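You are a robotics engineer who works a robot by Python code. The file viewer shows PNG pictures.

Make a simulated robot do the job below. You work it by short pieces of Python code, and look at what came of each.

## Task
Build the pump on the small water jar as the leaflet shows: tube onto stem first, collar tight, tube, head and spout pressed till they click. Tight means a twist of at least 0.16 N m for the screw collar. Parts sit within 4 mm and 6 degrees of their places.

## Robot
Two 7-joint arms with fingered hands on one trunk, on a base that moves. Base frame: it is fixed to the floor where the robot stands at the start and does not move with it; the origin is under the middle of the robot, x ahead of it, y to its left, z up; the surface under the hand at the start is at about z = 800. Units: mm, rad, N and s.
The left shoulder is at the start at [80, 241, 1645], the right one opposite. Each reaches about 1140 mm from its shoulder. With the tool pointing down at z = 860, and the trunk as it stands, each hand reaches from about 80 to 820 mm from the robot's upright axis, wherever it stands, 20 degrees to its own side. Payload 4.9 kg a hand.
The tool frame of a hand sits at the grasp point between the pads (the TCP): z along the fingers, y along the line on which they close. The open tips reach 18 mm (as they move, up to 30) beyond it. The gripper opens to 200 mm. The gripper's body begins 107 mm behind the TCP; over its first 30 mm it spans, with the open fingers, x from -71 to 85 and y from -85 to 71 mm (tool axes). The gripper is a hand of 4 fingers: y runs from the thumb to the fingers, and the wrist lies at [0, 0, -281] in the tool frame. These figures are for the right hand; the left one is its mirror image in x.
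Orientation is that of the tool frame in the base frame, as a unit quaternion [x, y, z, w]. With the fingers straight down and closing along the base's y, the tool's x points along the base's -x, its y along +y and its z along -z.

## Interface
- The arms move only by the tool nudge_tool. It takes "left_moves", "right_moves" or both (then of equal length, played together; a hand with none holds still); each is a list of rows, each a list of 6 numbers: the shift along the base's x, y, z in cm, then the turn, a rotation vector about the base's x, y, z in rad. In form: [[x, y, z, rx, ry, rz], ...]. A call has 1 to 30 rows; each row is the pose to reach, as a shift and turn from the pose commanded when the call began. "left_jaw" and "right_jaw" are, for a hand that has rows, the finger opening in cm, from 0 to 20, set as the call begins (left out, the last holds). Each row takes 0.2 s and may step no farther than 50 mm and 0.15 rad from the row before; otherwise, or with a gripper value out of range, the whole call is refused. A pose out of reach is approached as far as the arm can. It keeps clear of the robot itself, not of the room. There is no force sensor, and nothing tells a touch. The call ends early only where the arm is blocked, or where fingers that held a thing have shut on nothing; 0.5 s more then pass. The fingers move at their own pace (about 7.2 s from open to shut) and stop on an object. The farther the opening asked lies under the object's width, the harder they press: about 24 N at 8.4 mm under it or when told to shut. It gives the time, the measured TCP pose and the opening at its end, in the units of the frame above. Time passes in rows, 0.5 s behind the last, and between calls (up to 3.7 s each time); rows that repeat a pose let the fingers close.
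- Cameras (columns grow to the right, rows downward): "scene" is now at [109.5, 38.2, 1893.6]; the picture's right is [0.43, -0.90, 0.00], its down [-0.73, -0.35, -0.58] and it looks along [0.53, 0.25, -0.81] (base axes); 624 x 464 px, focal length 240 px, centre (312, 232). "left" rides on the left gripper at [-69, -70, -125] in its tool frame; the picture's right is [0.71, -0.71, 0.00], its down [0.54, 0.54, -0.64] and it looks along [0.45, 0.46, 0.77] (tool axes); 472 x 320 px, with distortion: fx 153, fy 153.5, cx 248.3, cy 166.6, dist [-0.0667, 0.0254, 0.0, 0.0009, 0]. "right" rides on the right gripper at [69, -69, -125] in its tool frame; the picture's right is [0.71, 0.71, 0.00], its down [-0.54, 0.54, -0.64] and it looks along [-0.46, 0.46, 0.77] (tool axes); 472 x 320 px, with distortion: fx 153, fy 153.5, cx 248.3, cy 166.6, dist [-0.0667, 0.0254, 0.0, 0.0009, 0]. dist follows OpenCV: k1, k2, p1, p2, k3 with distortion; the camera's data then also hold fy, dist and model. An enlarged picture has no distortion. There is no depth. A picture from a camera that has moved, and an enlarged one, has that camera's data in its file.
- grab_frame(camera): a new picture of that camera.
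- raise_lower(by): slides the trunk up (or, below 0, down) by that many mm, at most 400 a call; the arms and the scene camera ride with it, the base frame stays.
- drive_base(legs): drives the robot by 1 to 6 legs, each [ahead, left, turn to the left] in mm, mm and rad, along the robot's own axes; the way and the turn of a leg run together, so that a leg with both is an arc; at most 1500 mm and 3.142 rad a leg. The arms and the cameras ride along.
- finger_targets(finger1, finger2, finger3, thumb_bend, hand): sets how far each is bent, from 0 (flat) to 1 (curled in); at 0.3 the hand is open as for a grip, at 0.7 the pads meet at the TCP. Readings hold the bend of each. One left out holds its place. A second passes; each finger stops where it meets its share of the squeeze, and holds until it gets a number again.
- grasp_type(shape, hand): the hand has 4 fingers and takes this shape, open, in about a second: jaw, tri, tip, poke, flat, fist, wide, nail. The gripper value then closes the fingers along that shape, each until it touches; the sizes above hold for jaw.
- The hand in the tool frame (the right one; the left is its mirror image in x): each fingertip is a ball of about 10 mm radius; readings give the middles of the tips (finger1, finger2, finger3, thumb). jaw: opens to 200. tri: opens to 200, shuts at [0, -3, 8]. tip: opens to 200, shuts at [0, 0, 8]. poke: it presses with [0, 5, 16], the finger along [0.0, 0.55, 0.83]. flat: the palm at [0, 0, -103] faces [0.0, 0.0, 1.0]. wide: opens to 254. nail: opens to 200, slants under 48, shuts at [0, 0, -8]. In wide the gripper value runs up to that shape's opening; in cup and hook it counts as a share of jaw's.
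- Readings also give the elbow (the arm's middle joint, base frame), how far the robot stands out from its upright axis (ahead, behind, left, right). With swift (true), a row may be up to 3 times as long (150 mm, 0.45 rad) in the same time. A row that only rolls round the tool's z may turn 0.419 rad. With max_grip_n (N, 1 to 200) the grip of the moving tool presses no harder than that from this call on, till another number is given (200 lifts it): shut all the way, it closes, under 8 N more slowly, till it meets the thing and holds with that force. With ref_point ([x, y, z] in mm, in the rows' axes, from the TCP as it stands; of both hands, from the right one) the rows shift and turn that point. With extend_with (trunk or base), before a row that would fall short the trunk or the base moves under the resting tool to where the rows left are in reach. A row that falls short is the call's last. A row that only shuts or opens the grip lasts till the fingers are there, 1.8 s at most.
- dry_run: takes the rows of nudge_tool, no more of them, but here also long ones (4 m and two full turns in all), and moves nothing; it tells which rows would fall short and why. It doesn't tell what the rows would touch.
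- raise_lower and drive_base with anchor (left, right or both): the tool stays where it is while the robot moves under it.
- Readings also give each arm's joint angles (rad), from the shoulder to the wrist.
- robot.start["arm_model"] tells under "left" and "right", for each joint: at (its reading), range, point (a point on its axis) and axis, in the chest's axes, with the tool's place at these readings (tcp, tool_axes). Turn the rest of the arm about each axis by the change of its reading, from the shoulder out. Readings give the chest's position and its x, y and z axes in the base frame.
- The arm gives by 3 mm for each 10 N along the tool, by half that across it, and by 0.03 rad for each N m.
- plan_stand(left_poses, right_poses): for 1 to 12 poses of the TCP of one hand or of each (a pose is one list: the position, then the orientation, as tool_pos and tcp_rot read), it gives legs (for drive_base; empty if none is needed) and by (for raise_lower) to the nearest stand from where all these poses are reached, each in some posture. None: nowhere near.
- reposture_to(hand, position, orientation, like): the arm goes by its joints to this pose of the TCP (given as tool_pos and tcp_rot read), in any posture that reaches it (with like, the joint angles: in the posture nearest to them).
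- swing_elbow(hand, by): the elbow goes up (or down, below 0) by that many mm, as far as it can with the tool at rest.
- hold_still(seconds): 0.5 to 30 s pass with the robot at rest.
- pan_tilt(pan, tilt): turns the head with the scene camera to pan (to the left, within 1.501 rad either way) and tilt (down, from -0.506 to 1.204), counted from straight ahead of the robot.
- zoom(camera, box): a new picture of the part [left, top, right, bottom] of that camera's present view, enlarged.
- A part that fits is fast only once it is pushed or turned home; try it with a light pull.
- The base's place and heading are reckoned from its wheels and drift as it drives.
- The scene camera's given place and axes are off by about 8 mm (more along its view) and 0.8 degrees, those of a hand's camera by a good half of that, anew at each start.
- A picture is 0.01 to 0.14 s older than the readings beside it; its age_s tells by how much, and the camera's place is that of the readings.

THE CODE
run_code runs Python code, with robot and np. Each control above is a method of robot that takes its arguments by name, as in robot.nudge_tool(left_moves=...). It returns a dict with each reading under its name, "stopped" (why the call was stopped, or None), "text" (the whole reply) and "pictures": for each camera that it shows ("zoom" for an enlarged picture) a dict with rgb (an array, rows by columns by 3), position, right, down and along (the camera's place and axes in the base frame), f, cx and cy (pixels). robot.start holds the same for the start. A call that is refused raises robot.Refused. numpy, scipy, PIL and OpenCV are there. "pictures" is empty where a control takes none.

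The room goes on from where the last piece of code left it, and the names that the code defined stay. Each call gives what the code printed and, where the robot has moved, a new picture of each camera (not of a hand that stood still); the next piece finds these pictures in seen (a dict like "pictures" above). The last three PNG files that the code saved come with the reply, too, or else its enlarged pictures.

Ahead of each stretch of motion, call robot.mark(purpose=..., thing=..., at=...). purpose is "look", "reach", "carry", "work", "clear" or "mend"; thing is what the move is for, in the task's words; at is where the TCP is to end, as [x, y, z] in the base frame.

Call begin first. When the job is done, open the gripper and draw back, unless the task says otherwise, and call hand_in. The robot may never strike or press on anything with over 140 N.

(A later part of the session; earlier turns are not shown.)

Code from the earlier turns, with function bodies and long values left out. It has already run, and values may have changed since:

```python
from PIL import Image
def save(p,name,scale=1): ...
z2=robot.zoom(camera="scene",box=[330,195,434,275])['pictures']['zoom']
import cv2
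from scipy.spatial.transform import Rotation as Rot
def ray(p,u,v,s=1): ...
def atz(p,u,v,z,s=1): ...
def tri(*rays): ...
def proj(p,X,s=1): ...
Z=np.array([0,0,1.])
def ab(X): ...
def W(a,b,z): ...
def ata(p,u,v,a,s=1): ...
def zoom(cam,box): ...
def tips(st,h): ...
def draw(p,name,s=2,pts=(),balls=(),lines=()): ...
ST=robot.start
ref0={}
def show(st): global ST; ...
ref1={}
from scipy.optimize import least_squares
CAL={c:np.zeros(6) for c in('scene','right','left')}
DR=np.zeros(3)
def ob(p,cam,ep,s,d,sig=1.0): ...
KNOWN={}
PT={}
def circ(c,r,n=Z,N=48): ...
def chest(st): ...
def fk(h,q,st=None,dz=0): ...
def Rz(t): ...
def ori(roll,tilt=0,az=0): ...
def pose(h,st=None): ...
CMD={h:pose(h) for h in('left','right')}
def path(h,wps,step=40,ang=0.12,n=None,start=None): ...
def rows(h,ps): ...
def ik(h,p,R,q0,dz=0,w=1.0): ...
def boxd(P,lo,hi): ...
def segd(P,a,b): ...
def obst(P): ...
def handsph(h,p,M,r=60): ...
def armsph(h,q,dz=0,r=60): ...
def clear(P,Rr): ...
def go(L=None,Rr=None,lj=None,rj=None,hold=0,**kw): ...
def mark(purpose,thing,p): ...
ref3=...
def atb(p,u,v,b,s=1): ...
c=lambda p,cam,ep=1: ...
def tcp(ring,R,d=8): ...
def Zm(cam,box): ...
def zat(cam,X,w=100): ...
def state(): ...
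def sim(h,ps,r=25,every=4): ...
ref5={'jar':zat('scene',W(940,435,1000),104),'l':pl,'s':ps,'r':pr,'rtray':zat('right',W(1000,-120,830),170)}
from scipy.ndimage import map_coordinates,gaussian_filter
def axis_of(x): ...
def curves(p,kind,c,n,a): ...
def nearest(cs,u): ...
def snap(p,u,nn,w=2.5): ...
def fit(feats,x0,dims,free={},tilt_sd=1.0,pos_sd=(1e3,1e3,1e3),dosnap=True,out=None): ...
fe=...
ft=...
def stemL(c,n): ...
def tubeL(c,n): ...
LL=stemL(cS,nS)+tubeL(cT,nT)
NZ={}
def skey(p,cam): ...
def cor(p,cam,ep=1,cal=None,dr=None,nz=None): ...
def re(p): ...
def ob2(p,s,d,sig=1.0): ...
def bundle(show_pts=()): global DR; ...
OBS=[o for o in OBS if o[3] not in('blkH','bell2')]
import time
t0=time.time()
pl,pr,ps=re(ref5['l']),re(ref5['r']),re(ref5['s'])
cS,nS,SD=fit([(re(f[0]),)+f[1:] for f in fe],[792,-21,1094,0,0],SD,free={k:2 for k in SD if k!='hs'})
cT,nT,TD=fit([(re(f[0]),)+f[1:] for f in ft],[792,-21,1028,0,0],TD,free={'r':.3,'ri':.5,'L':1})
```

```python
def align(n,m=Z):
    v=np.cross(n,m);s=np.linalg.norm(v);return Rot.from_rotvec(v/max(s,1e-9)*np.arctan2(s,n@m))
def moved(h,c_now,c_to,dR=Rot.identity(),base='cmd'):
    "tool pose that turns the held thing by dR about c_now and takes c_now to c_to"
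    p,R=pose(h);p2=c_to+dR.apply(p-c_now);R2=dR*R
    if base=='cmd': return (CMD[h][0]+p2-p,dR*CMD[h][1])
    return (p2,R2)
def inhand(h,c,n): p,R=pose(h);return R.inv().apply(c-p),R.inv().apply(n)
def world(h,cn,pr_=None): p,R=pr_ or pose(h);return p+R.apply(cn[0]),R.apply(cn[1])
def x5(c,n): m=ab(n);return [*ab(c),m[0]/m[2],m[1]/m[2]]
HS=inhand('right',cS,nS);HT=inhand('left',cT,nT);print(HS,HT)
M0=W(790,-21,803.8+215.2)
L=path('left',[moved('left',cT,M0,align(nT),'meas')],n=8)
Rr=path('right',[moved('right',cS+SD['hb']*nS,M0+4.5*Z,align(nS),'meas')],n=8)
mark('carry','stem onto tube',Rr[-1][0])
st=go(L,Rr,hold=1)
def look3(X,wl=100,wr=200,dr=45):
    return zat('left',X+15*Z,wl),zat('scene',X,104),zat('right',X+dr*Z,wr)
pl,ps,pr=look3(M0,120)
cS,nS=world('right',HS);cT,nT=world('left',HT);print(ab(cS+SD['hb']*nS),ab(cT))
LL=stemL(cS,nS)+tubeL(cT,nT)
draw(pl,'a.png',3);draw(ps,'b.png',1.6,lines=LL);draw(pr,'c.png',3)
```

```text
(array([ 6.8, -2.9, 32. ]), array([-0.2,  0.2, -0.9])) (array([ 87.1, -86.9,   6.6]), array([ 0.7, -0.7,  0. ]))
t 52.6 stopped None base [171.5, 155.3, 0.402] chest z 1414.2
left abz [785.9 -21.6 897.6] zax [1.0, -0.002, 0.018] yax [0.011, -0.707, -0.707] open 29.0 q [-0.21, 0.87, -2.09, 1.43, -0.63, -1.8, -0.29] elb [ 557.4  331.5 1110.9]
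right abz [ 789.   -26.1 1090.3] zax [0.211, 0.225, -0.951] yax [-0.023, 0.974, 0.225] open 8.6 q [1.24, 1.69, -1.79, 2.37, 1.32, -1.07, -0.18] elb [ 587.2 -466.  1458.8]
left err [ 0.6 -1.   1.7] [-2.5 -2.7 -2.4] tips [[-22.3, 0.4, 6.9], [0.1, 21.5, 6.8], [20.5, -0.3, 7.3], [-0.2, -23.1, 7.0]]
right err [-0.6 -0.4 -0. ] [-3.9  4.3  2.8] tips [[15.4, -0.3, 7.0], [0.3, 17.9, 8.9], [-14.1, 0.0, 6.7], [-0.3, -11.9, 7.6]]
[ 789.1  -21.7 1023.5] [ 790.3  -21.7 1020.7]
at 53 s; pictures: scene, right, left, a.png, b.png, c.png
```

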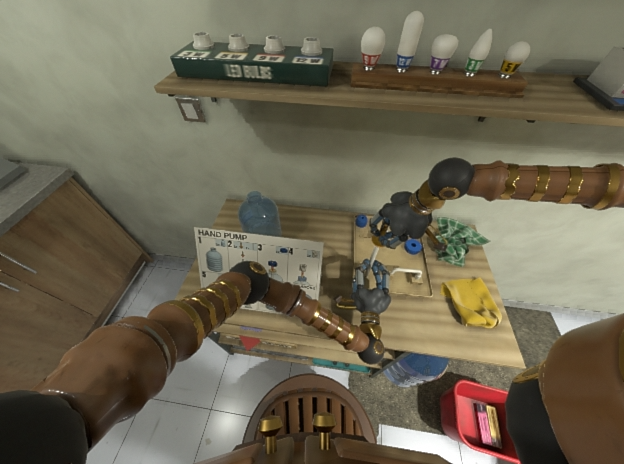

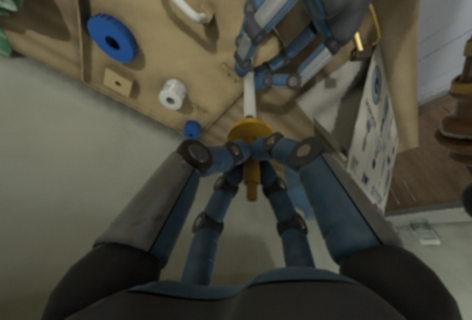

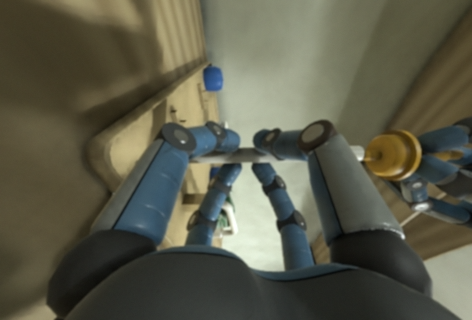

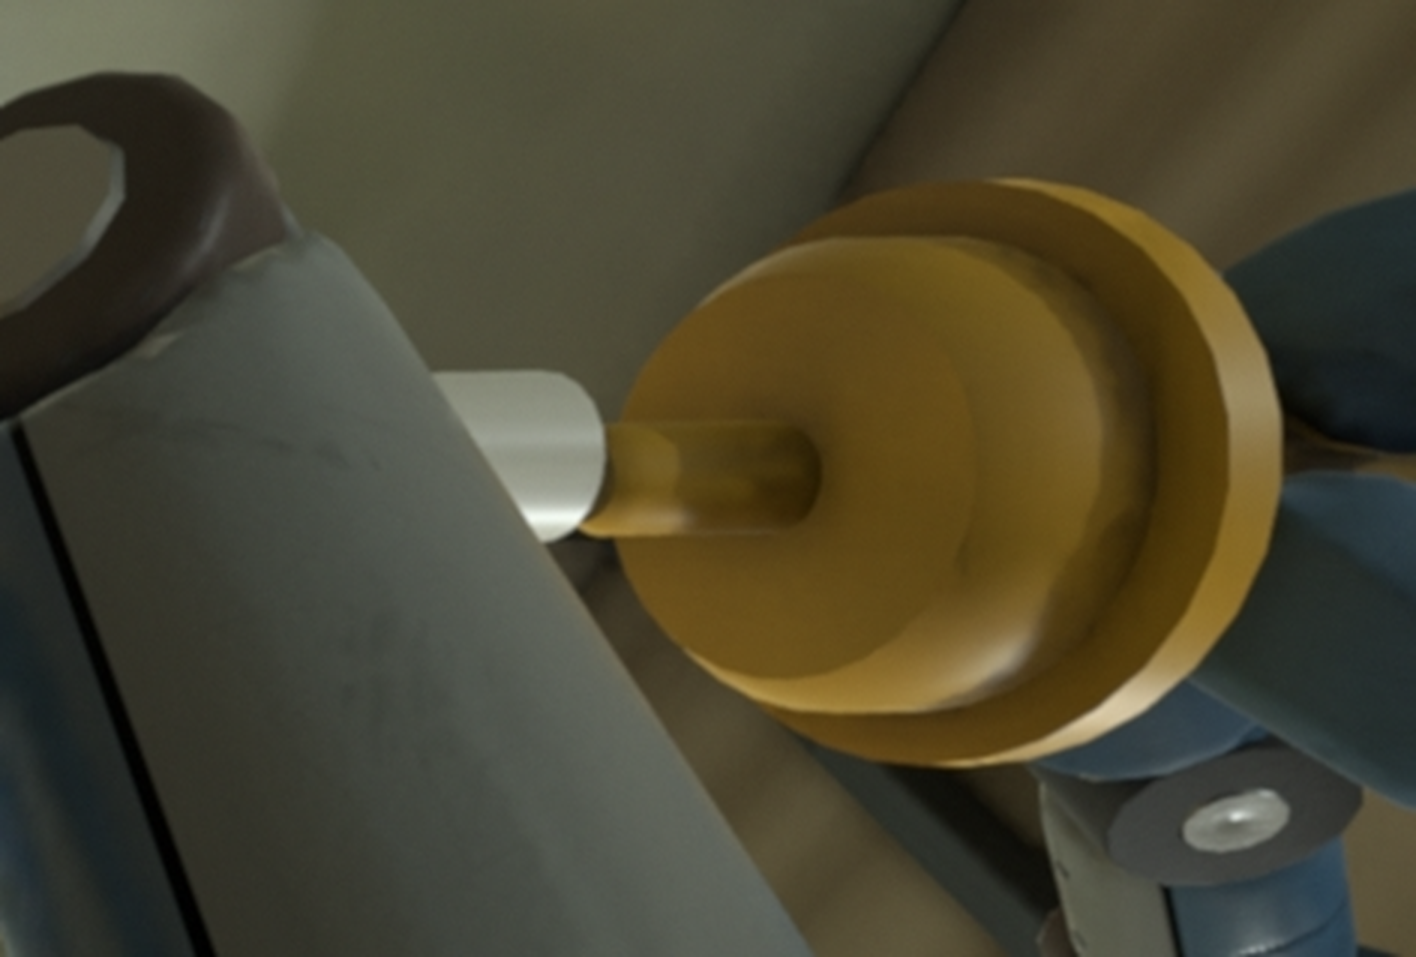

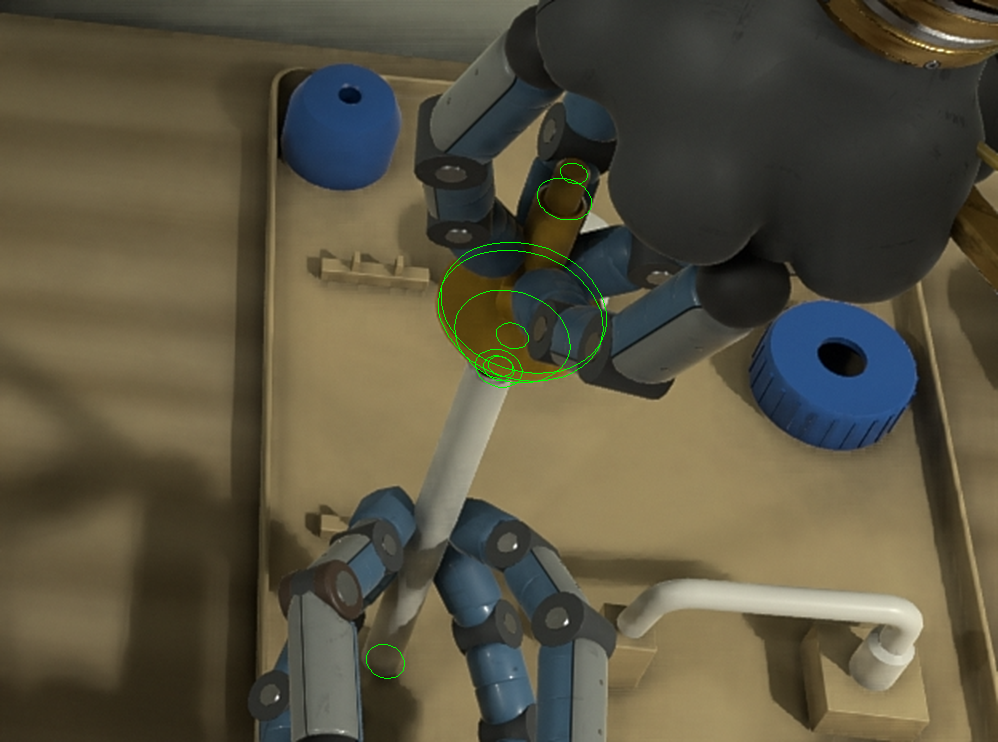

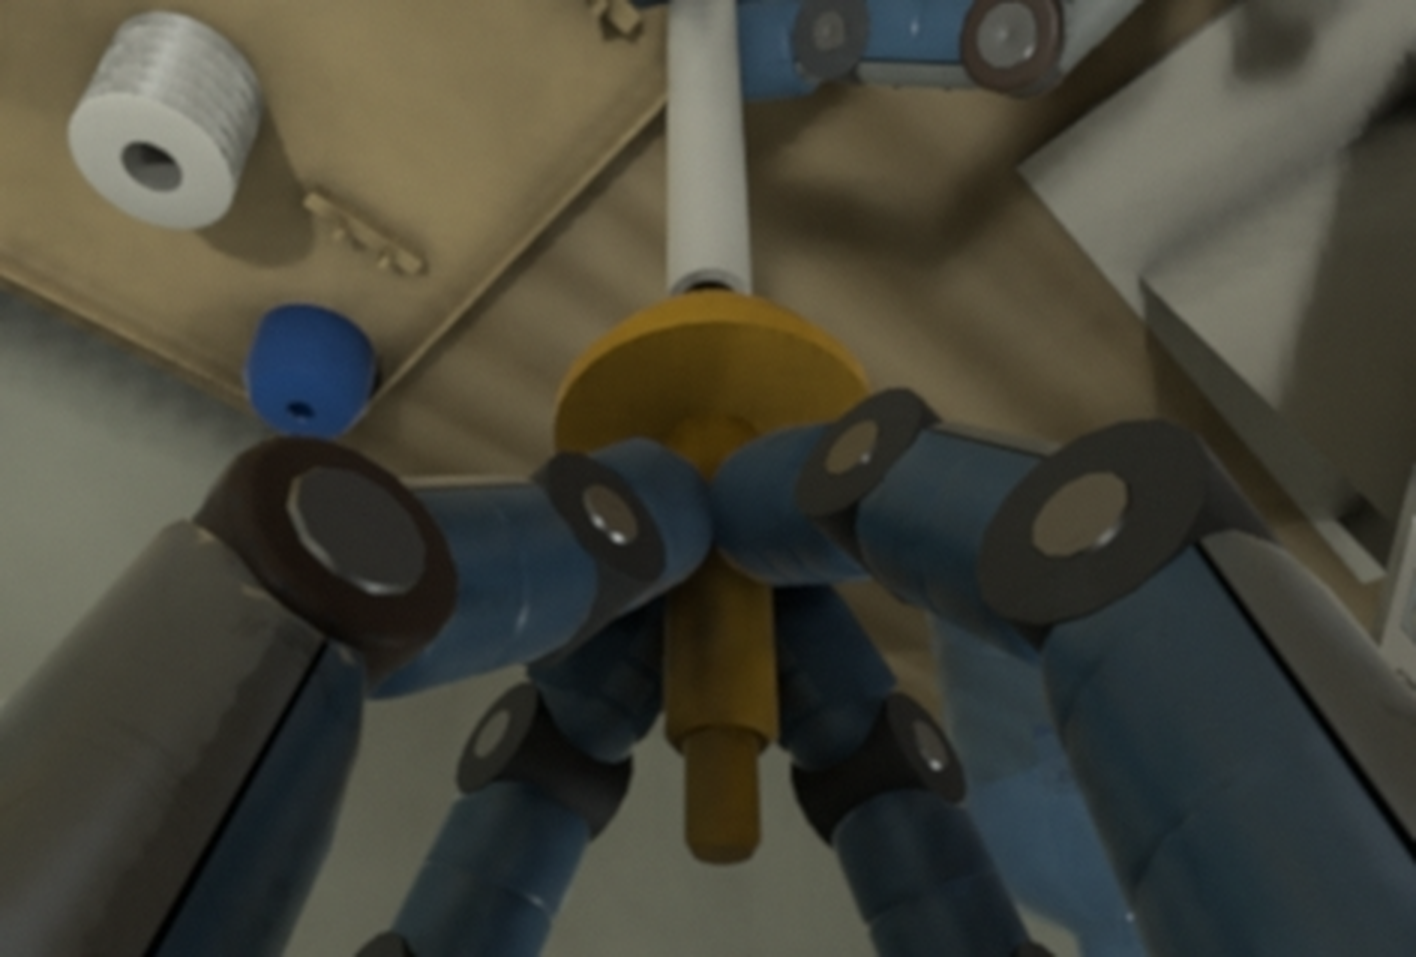

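```python
def latdir(p,X):
    v=np.array(X)-p['position'];v[2]=0;v/=np.linalg.norm(v);return np.cross(v,Z)
e1=latdir(pl,M0);e1*=np.sign(e1@pl['down']);e2=latdir(pr,M0);e2*=np.sign(e2@pr['right'])
d=np.linalg.solve(np.array([e1,e2,Z]),[-2.1,-0.4,-1.0]);print(ab(e1),ab(e2),ab(d))
st=go(None,path('right',[(CMD['right'][0]+d,CMD['right'][1])],n=2),hold=1)
print(clear(*armsph('left',ST['left_joint angles'],r=25)))
pl,ps,pr=look3(M0,120,120,30)
draw(pl,'a.png',3);draw(pr,'c.png',3)
```

```text
[-0.6 -0.8  0. ] [-0.7  0.7 -0. ] [ 1.8  1.3 -1. ]
t 53.7 stopped None base [171.5, 155.3, 0.402] chest z 1414.2
left abz [785.9 -21.5 897.6] zax [1.0, -0.002, 0.018] yax [0.011, -0.707, -0.707] open 28.6 q [-0.21, 0.87, -2.09, 1.43, -0.63, -1.8, -0.29] elb [ 556.9  330.4 1112.6]
right abz [ 790.3  -25.4 1088.6] zax [0.211, 0.225, -0.951] yax [-0.023, 0.974, 0.225] open 8.6 q [1.24, 1.69, -1.79, 2.37, 1.32, -1.07, -0.18] elb [ 588.8 -463.3 1456.2]
right err [-1.1 -1.  -0.7] [-3.9  4.3  2.8] tips [[15.4, -0.3, 7.0], [0.3, 17.9, 8.9], [-14.1, 0.0, 6.7], [-0.3, -11.9, 7.6]]
{'shelf': 380, 'wall': 353, 'table': 23, 'leaf': 49, 'jar': 273}
at 54 s; pictures: scene, a.png, c.png
```

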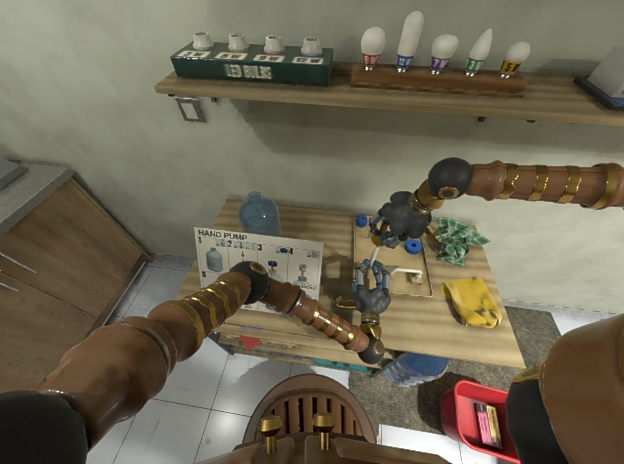

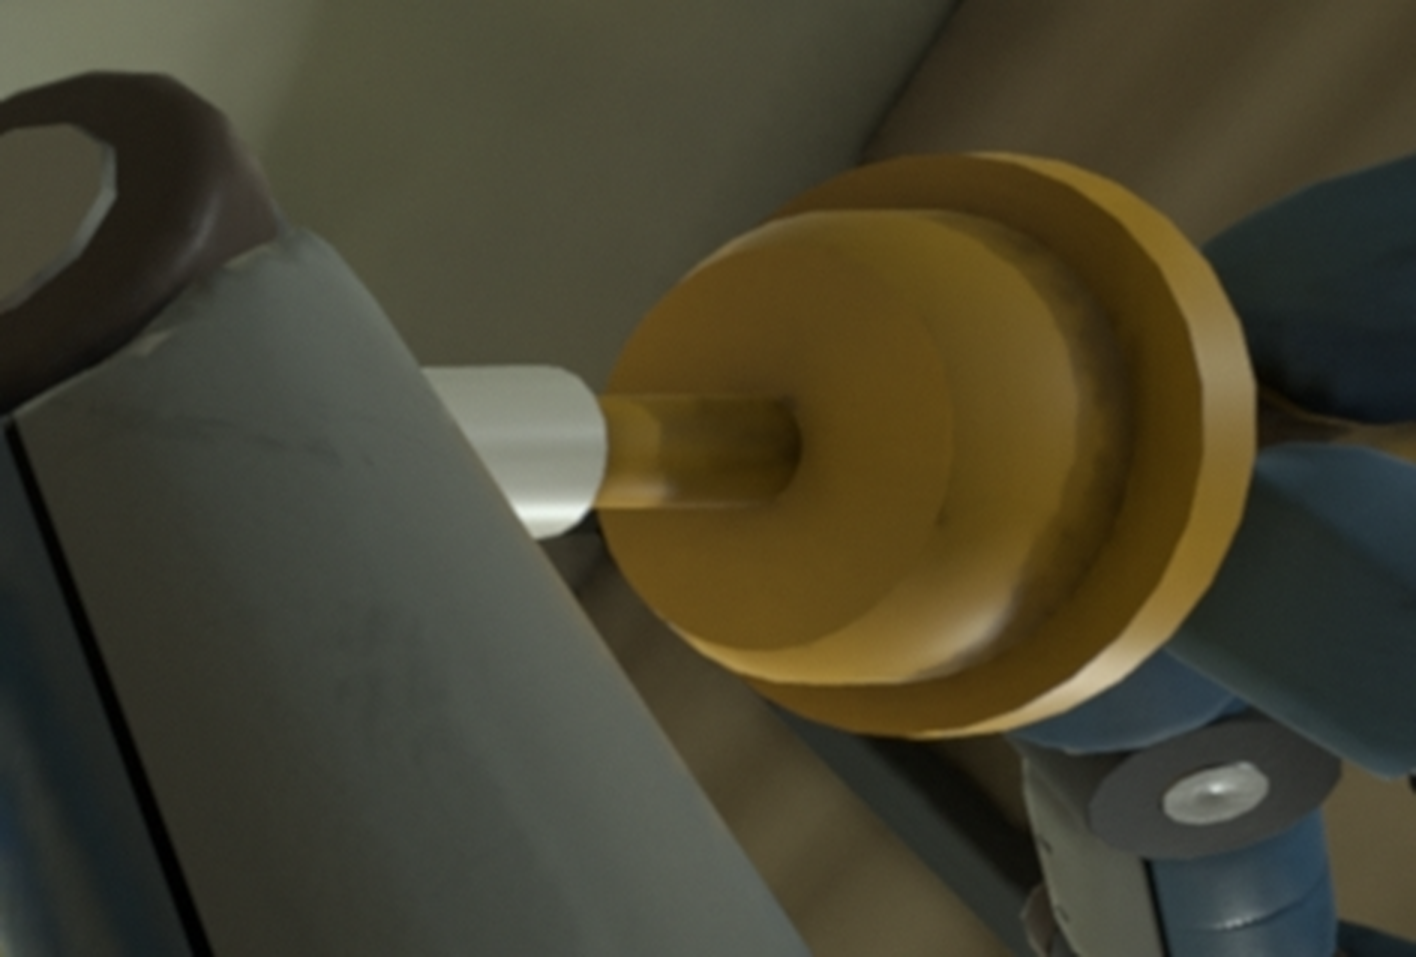

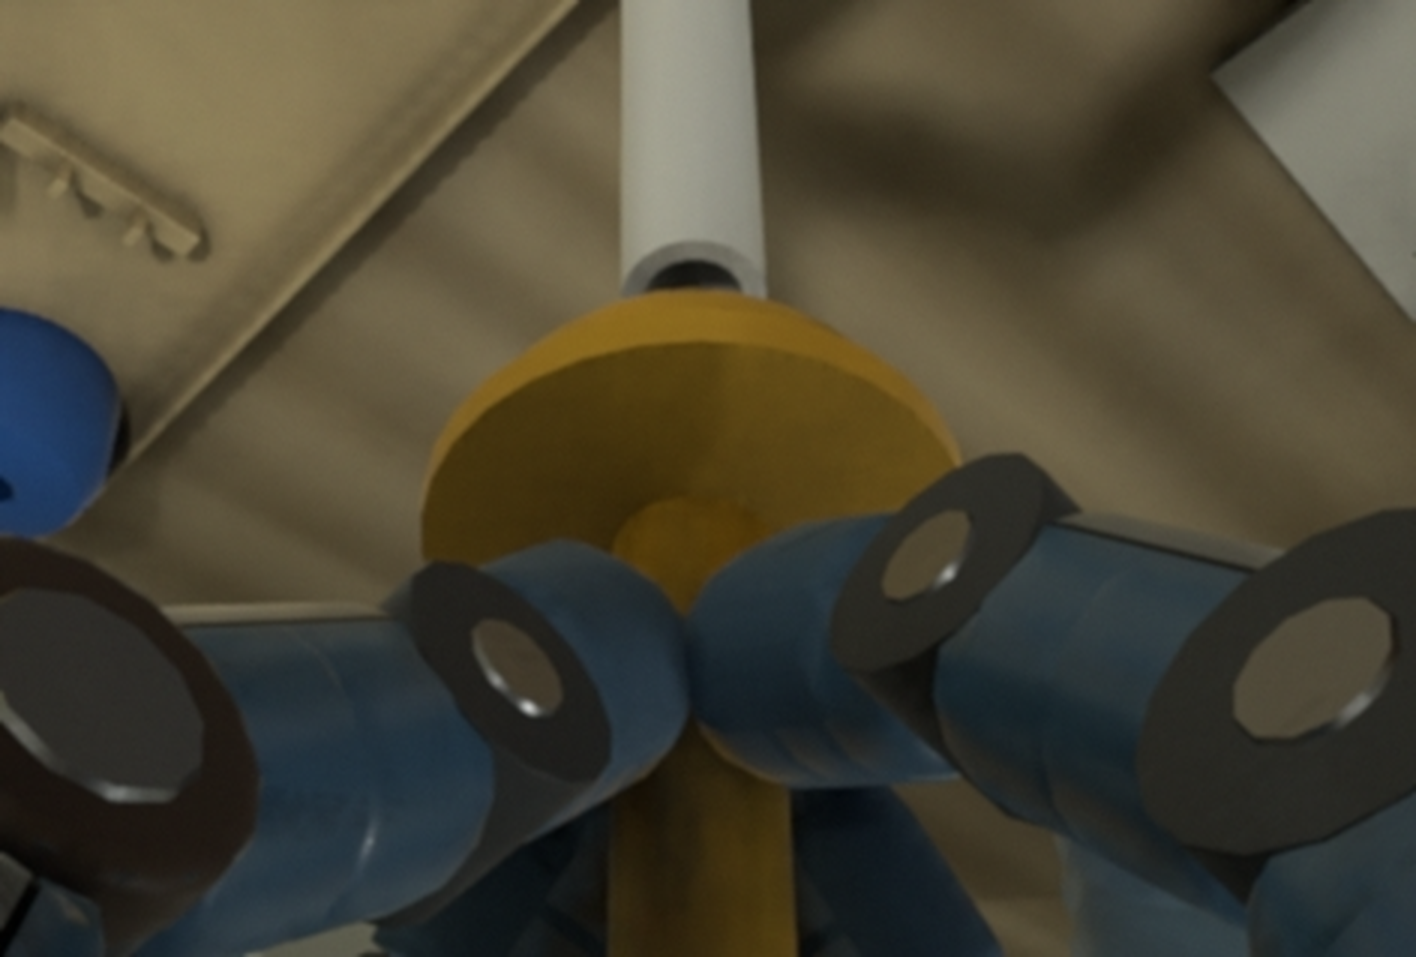

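```python
def dz(h,d,n=None,step=2.5): 
    d=np.array(d,float) if np.ndim(d) else d*Z
    return path(h,[(CMD[h][0]+d,CMD[h][1])],n=n or max(1,int(np.ceil(np.linalg.norm(d)/step))))
mark('work','stem into tube',CMD['right'][0]-25*Z)
st=go(None,dz('right',-16),hold=0)
pl,ps,pr=look3(M0,120,160,30)
draw(pl,'a.png',2);draw(pr,'c.png',2)
```

```text
t 55.6 stopped None base [171.5, 155.3, 0.402] chest z 1415.7
left abz [785.6 -21.1 897.5] zax [1.0, -0.002, 0.018] yax [0.011, -0.707, -0.707] open 28.4 q [-0.21, 0.87, -2.09, 1.43, -0.63, -1.8, -0.29] elb [ 559.7  328.5 1109.5]
right abz [ 790.6  -23.  1085.9] zax [0.22, 0.232, -0.948] yax [-0.025, 0.972, 0.232] open 9.4 q [1.24, 1.67, -1.8, 2.37, 1.3, -1.06, -0.18] elb [ 588.2 -467.2 1454.1]
right err [-0.8  1.4 12.6] [ 3.4 -4.6  2.8] tips [[14.1, 1.3, 7.4], [0.3, 17.9, 8.9], [-14.3, 0.9, 7.7], [0.7, -11.4, 7.9]]
at 56 s; pictures: scene, right, a.png, c.png
```

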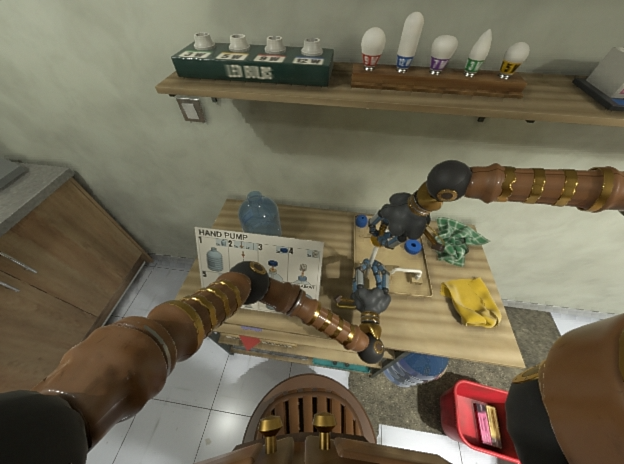

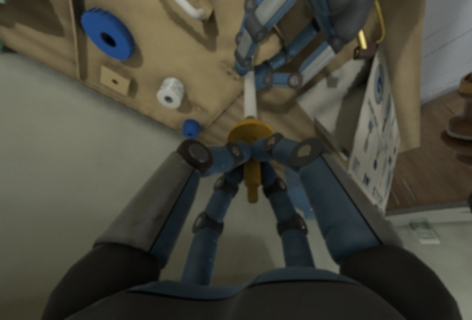

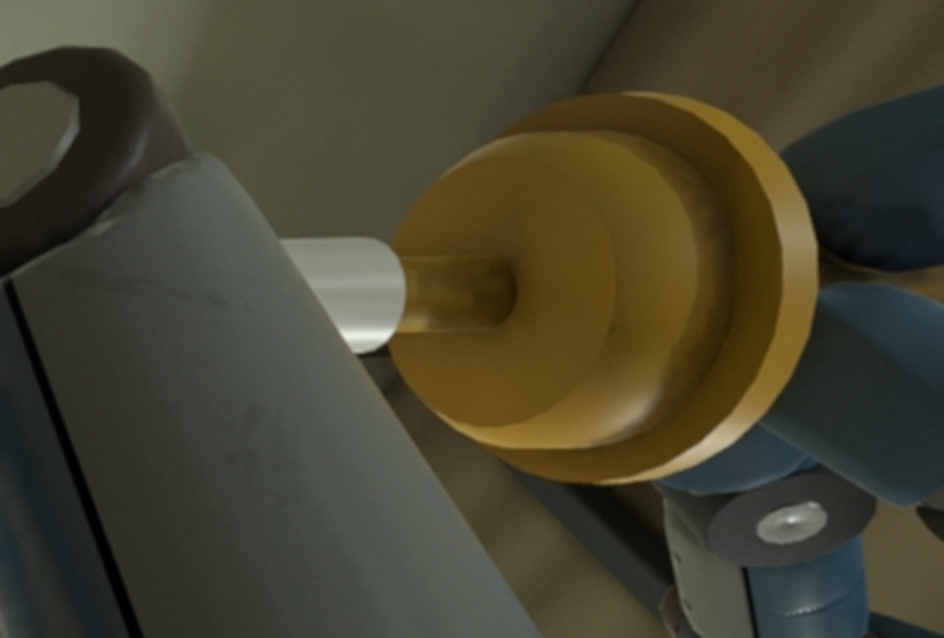

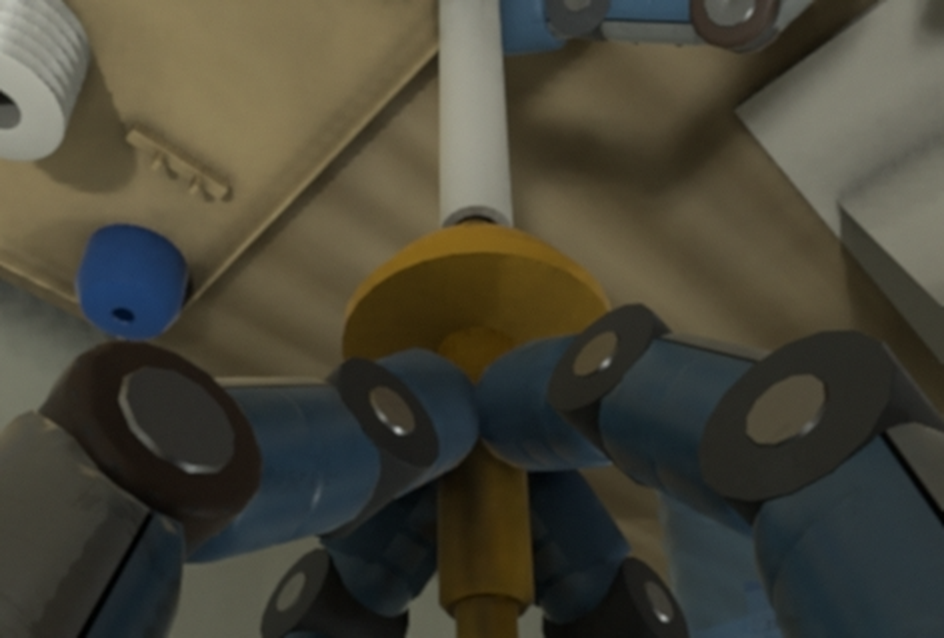

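```python
pl2=zat('left',M0+8*Z,79);pr2=zat('right',M0+8*Z,79)
c0,n0=world('right',HS);c1,n1=world('left',HT)
fe=[(pl,2,'s',['rb',-34,-10],[(430,256),(480,256),(420,332),(470,331)]),
(pl,2,'c',['hp','Rp'],[(614,280),(590,190),(570,390),(490,427),(420,400),(420,200)]),
(pl,2,'c',['tf','Rf'],[(783,280),(755,170),(750,380),(660,462),(600,93),(540,112),(540,476)]),
(pl,2,'c',[0,'Rf'],[(819,270),(800,185),(790,370)]),
(pr,2,'c',['tf','Rf'],[(478,223),(400,251),(555,249),(360,290)]),
(pr,2,'c',[0,'Rf'],[(478,251),(410,268),(545,268)]),
(pr,2,'s',['rs',20,60],[(438,510),(440,585),(529,500),(533,585)])]
cS,nS,_=fit(fe,x5(c0,n0),SD)
ft=[(pl,2,'c',[0,'r'],[(406,295),(398,258),(396,335)]),(pl,2,'s',['r',-30,2],[(300,238),(350,237)]),
(pr,2,'c',[0,'r'],[(476,205),(455,212),(498,212)]),(pr,2,'s',['r',-140,2],[(440,200),(511,200),(439,60),(504,70)])]
cT,nT,_=fit(ft,x5(c1,n1),TD,tilt_sd=0.01)
print('pred',ab(c0),ab(c1));print('barb tip - mouth',ab(cS+SD['hb']*nS-cT))
draw(pl2,'a.png',3);draw(pr2,'c.png',2)
```

```text
c [792.62, -17.73, 1052.45] tilt deg [-0.51, 2.05] sd [0.11, 0.11, 0.2] [0.23, 0.21] rms px 1.50 {}
c [792.14, -17.81, 1017.96] tilt deg [0.7, 0.48] sd [0.34, 0.26, 0.32] [0.72, 0.62] rms px 1.10 {}
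pred [ 791.1  -18.2 1053.5] [ 789.9  -21.3 1020.6]
barb tip - mouth [ 0.8 -1.1  0.2]
at 56 s; pictures: a.png, c.png
```

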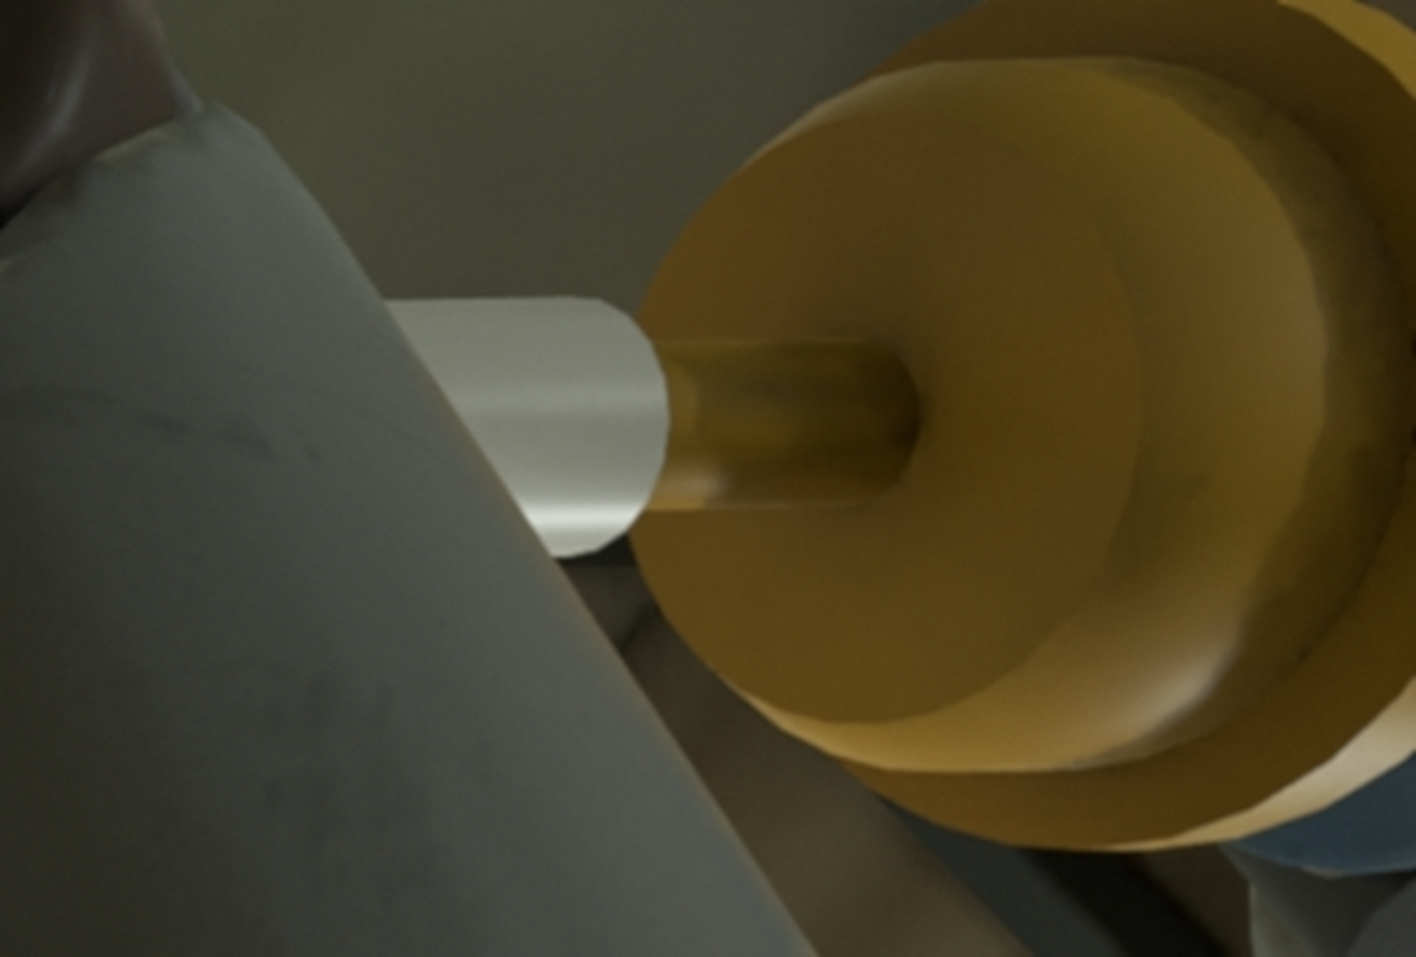

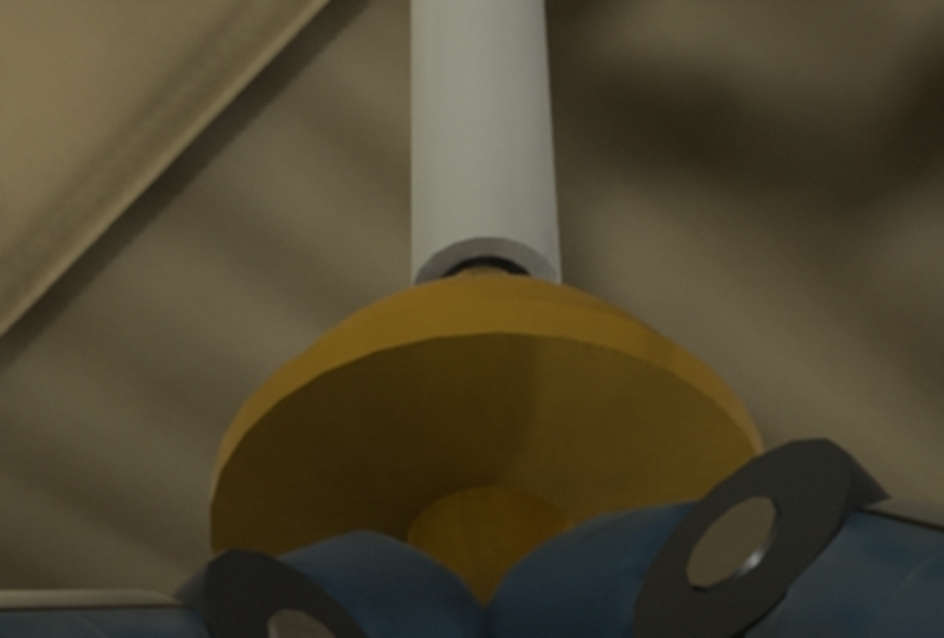

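```python
def crop(p,u,v,w,s,out=460):
    u/=s;v/=s;return Image.fromarray(p['rgb']).resize((out,out),Image.BICUBIC,box=(max(u-w,0),max(v-w,0),u+w,v+w))
lf=zat('scene',W(715,410,1000),104)
ims=[crop(ref0['r2'],973,606,25,2.5),crop(z2,243,601,15,2),crop(ref1['tray'],363,638,18,2),crop(ref5['r'],723,304,25,3),crop(ref5['s'],610,478,28,2),crop(ref3['l'],790,231,30,3)]
o=Image.new('RGB',(1380,920))
for i,m in enumerate(ims): o.paste(m,(460*(i%3),460*(i//3)))
o.save('a.png');draw(lf,'b.png',2)
pb=zat('right',W(715,410,1000),79);draw(pb,'c.png',2)
```

```text
at 56 s; pictures: a.png, b.png, c.png
```

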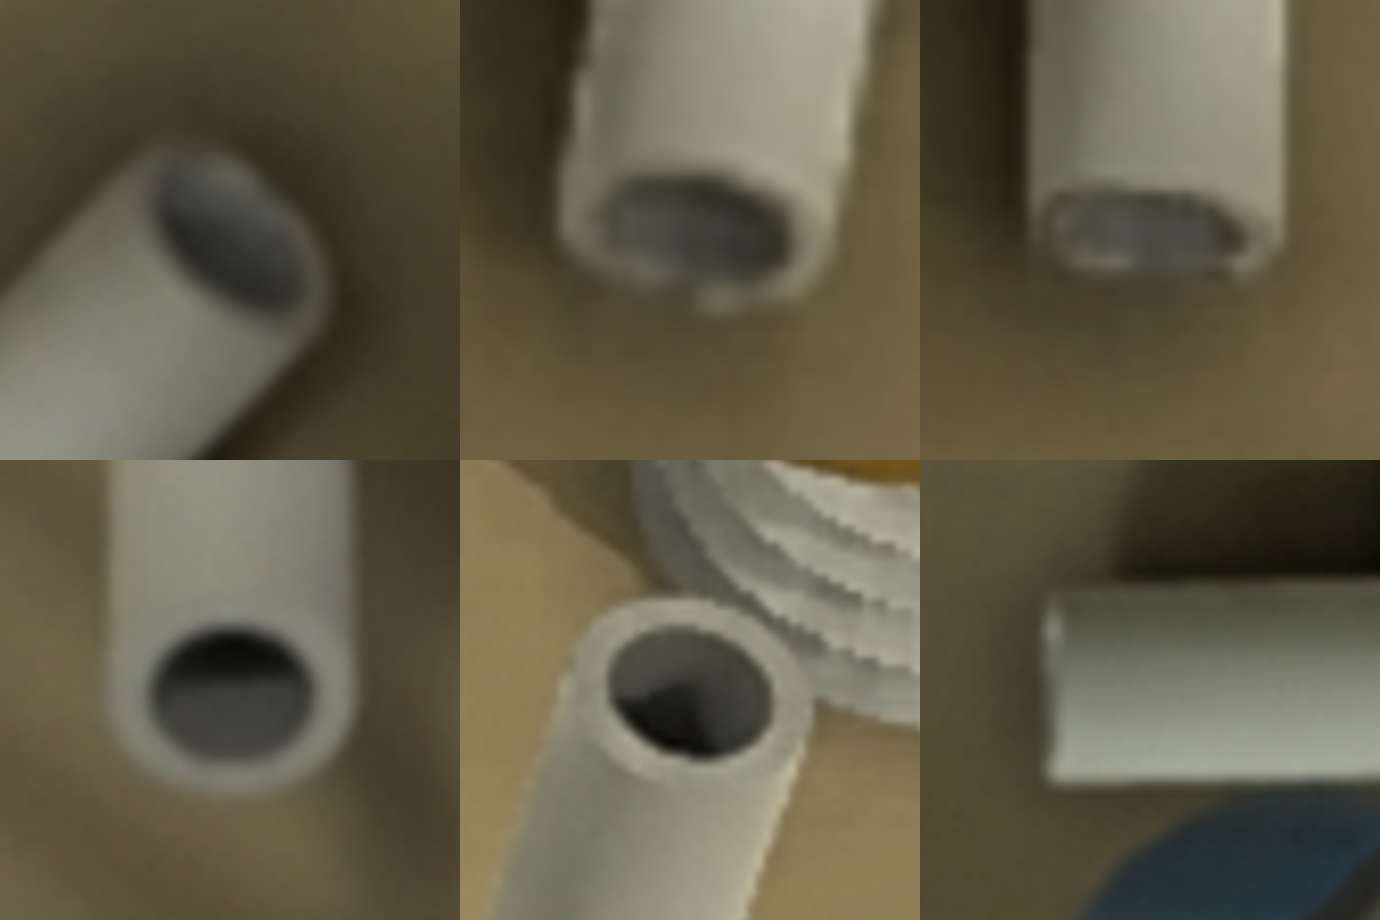

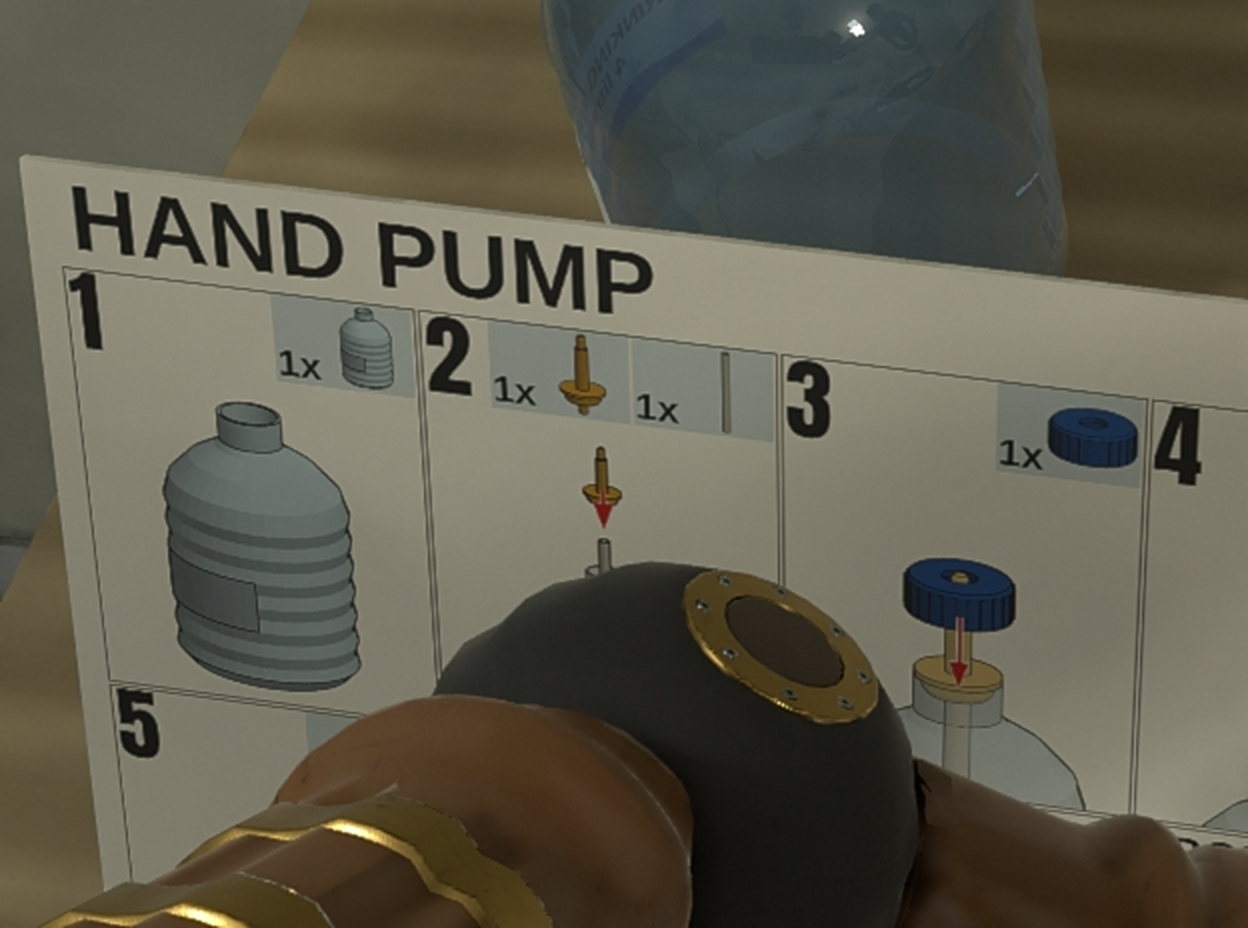

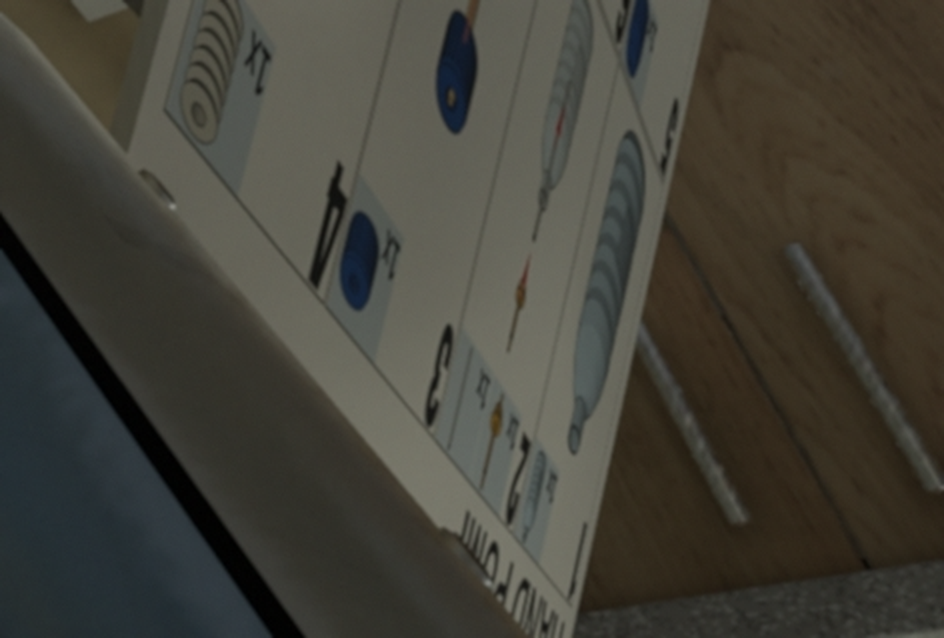

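```python
pL,RLc=CMD['left'];ring0=pL+RLc.apply([0,0,8])
def rollL(phi): return RLc*Rot.from_rotvec([0,0,np.radians(phi)])
print('cam at 90',ab(rollL(90).apply([-69,-70,-125])))
phis=[0,4,30,60,90,135,165,180];zs=[ring0[2],ring0[2]+10,930,958,978,985,955,936];as_=[ab(ring0)[0],793,783,774,770,770,780,788]
L=path('left',[(tcp(W(a_,-21,z_),rollL(f)),rollL(f)) for f,z_,a_ in list(zip(phis,zs,as_))[1:]],ang=0.125)
print(len(L));sim('left',L,every=6)
print(robot.dry_run(left_moves=rows('left',L))['text'][:100])
print([int(max(world('left',HT,x)[0][2],(world('left',HT,x)[0]-215*world('left',HT,x)[1])[2])) for x in L])
print([int(min(world('left',HT,x)[0][2],(world('left',HT,x)[0]-215*world('left',HT,x)[1])[2])) for x in L])
mark('mend','stem',CMD['right'][0]+70*Z)
st=go(None,dz('right',70,n=6))
```

```text
cam at 90 [-126.5   -1.    96.4]
26
5 [-0.27, 1.04, -2.2, 1.57, -0.41, -1.94, -0.94] 0.0 [ 599.6  304.3 1169.9] {'shelf': 310, 'wall': 363, 'table': 65, 'leaf': 95, 'jar': 271}
11 [-0.29, 1.12, -2.22, 1.66, -0.34, -2.01, -1.65] 0.0 [ 617.   296.7 1200.5] {'shelf': 277, 'wall': 372, 'table': 100, 'leaf': 113, 'jar': 276}
17 [-0.27, 1.12, -2.2, 1.69, -0.36, -2.01, -2.41] 0.0 [ 617.3  304.3 1198.7] {'shelf': 278, 'wall': 372, 'table': 109, 'leaf': 101, 'jar': 273}
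23 [-0.35, 1.16, -2.29, 1.6, -0.23, -1.99, -2.98] 0.0 [ 618.9  272.8 1213. ] {'shelf': 269, 'wall': 361, 'table': 79, 'leaf': 108, 'jar': 290}
25 [-0.5, 1.26, -2.44, 1.54, 0.03, -1.98, -3.0] 0.0 [ 619.3  217.2 1249.3] {'shelf': 249, 'wall': 354, 'table': 61, 'leaf': 105, 'jar': 335}
every row is in reach
left fingertips at the last pose, as now bent (base frame): [[778.0, 119.0, 95
[1032, 1036, 1037, 1036, 1035, 1032, 1029, 1023, 1016, 1008, 999, 989, 977, 990, 1002, 1014, 1026, 1036, 1045, 1052, 1054, 1052, 1047, 1042, 1036, 1027]
[818, 827, 836, 846, 858, 871, 886, 901, 916, 932, 948, 963, 977, 964, 951, 938, 926, 914, 903, 891, 877, 862, 846, 834, 822, 812]
t 58.0 stopped None base [171.5, 155.3, 0.402] chest z 1415.9
left abz [786.  -21.5 897.6] zax [1.0, -0.003, 0.014] yax [0.008, -0.707, -0.707] open 28.7 q [-0.21, 0.87, -2.09, 1.44, -0.63, -1.8, -0.29] elb [ 561.6  329.8 1111.3]
right abz [ 790.   -23.1 1143.6] zax [0.211, 0.225, -0.951] yax [-0.023, 0.974, 0.225] open 9.4 q [1.25, 1.75, -1.66, 2.38, 1.46, -1.1, -0.2] elb [ 581.9 -468.  1491.8]
right err [-1.5  1.3  0.3] [-3.9  4.3  2.8] tips [[14.1, 1.3, 7.4], [0.3, 17.9, 8.9], [-14.1, 0.0, 6.1], [-0.1, -11.0, 7.9]]
at 58 s; pictures: scene, right
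```

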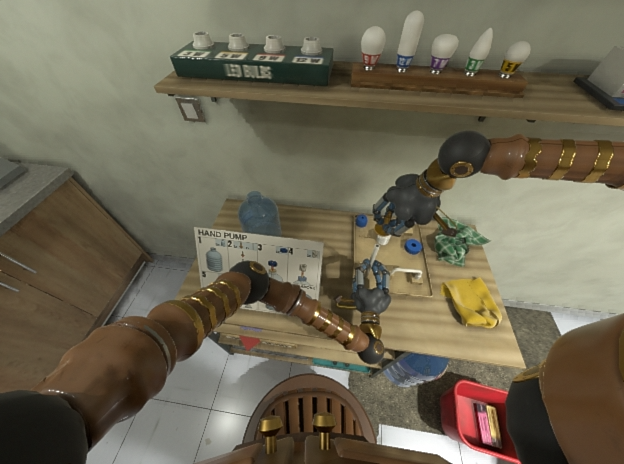

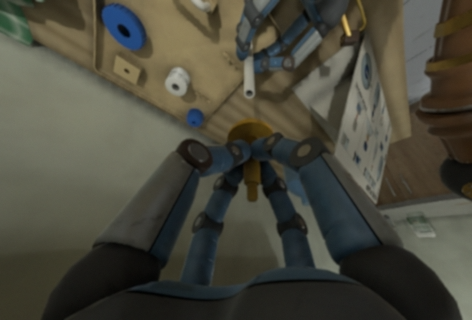

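```python
zs=[ring0[2],ring0[2]+10,928,952,962,955,942,936]
L=path('left',[(tcp(W(a_,-21,z_),rollL(-f)),rollL(-f)) for f,z_,a_ in list(zip(phis,zs,[793,793,791,789,788,788,788,788]))[1:]],ang=0.125)
sim('left',L,every=6)
print(robot.dry_run(left_moves=rows('left',L))['text'][:60])
mark('mend','tube',L[-1][0])
st=go(L,None)
c1,n1=world('left',HT);c1,n1=c1+TD['L']*n1,-n1;c0,n0=world('right',HS);print(ab(c1),ab(n1)*57.3)
pl=zat('left',c1+50*Z,190);ps=zat('scene',c1+10*Z,104);pr=zat('right',c1+55*Z,200)
draw(pl,'a.png',3);draw(ps,'b.png',2);draw(pr,'c.png',3)
```

```text
5 [-0.09, 0.79, -1.99, 1.55, -0.78, -1.74, 0.25] 0.0 [ 539.8  361.1 1090.4] {'shelf': 406, 'wall': 352, 'table': 42, 'leaf': 73, 'jar': 276}
11 [-0.0, 0.69, -1.9, 1.61, -0.91, -1.66, 0.84] 0.0 [ 507.4  379.7 1063. ] {'shelf': 407, 'wall': 354, 'table': 32, 'leaf': 107, 'jar': 297}
17 [0.05, 0.57, -1.82, 1.6, -1.03, -1.55, 1.5] 0.0 [ 468.   384.1 1035.8] {'shelf': 400, 'wall': 354, 'table': 45, 'leaf': 101, 'jar': 329}
23 [0.08, 0.47, -1.76, 1.56, -1.13, -1.45, 2.21] 0.0 [ 431.   380.5 1015.1] {'shelf': 422, 'wall': 354, 'table': 67, 'leaf': 105, 'jar': 349}
25 [0.09, 0.44, -1.73, 1.54, -1.16, -1.42, 2.46] 0.0 [ 420.2  378.5 1009.8] {'shelf': 435, 'wall': 354, 'table': 61, 'leaf': 105, 'jar': 357}
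every row is in reach
left fingertips at the last pose, as n
t 63.7 stopped None base [171.5, 155.3, 0.402] chest z 1414.2
left abz [779.4 -21.5 936.2] zax [1.0, 0.003, 0.009] yax [-0.009, 0.705, 0.709] open 29.5 q [0.09, 0.4, -1.7, 1.55, -1.2, -1.39, 2.42] elb [407.  377.7 998.7]
right abz [ 790.   -23.4 1144.4] zax [0.211, 0.225, -0.951] yax [-0.023, 0.974, 0.225] open 9.3 q [1.25, 1.75, -1.67, 2.38, 1.46, -1.1, -0.2] elb [ 576.2 -464.2 1491.4]
left err [-0.6 -0.5  0.3] [0.2 5.7 2.8] tips [[-21.4, 0.1, 6.7], [0.1, 21.5, 6.8], [20.5, -0.3, 7.3], [-0.4, -22.5, 6.9]]
[ 781.8  -21.  1028.3] [-1.4 -0.  57.3]
at 64 s; pictures: scene, left, a.png, b.png, c.png
```

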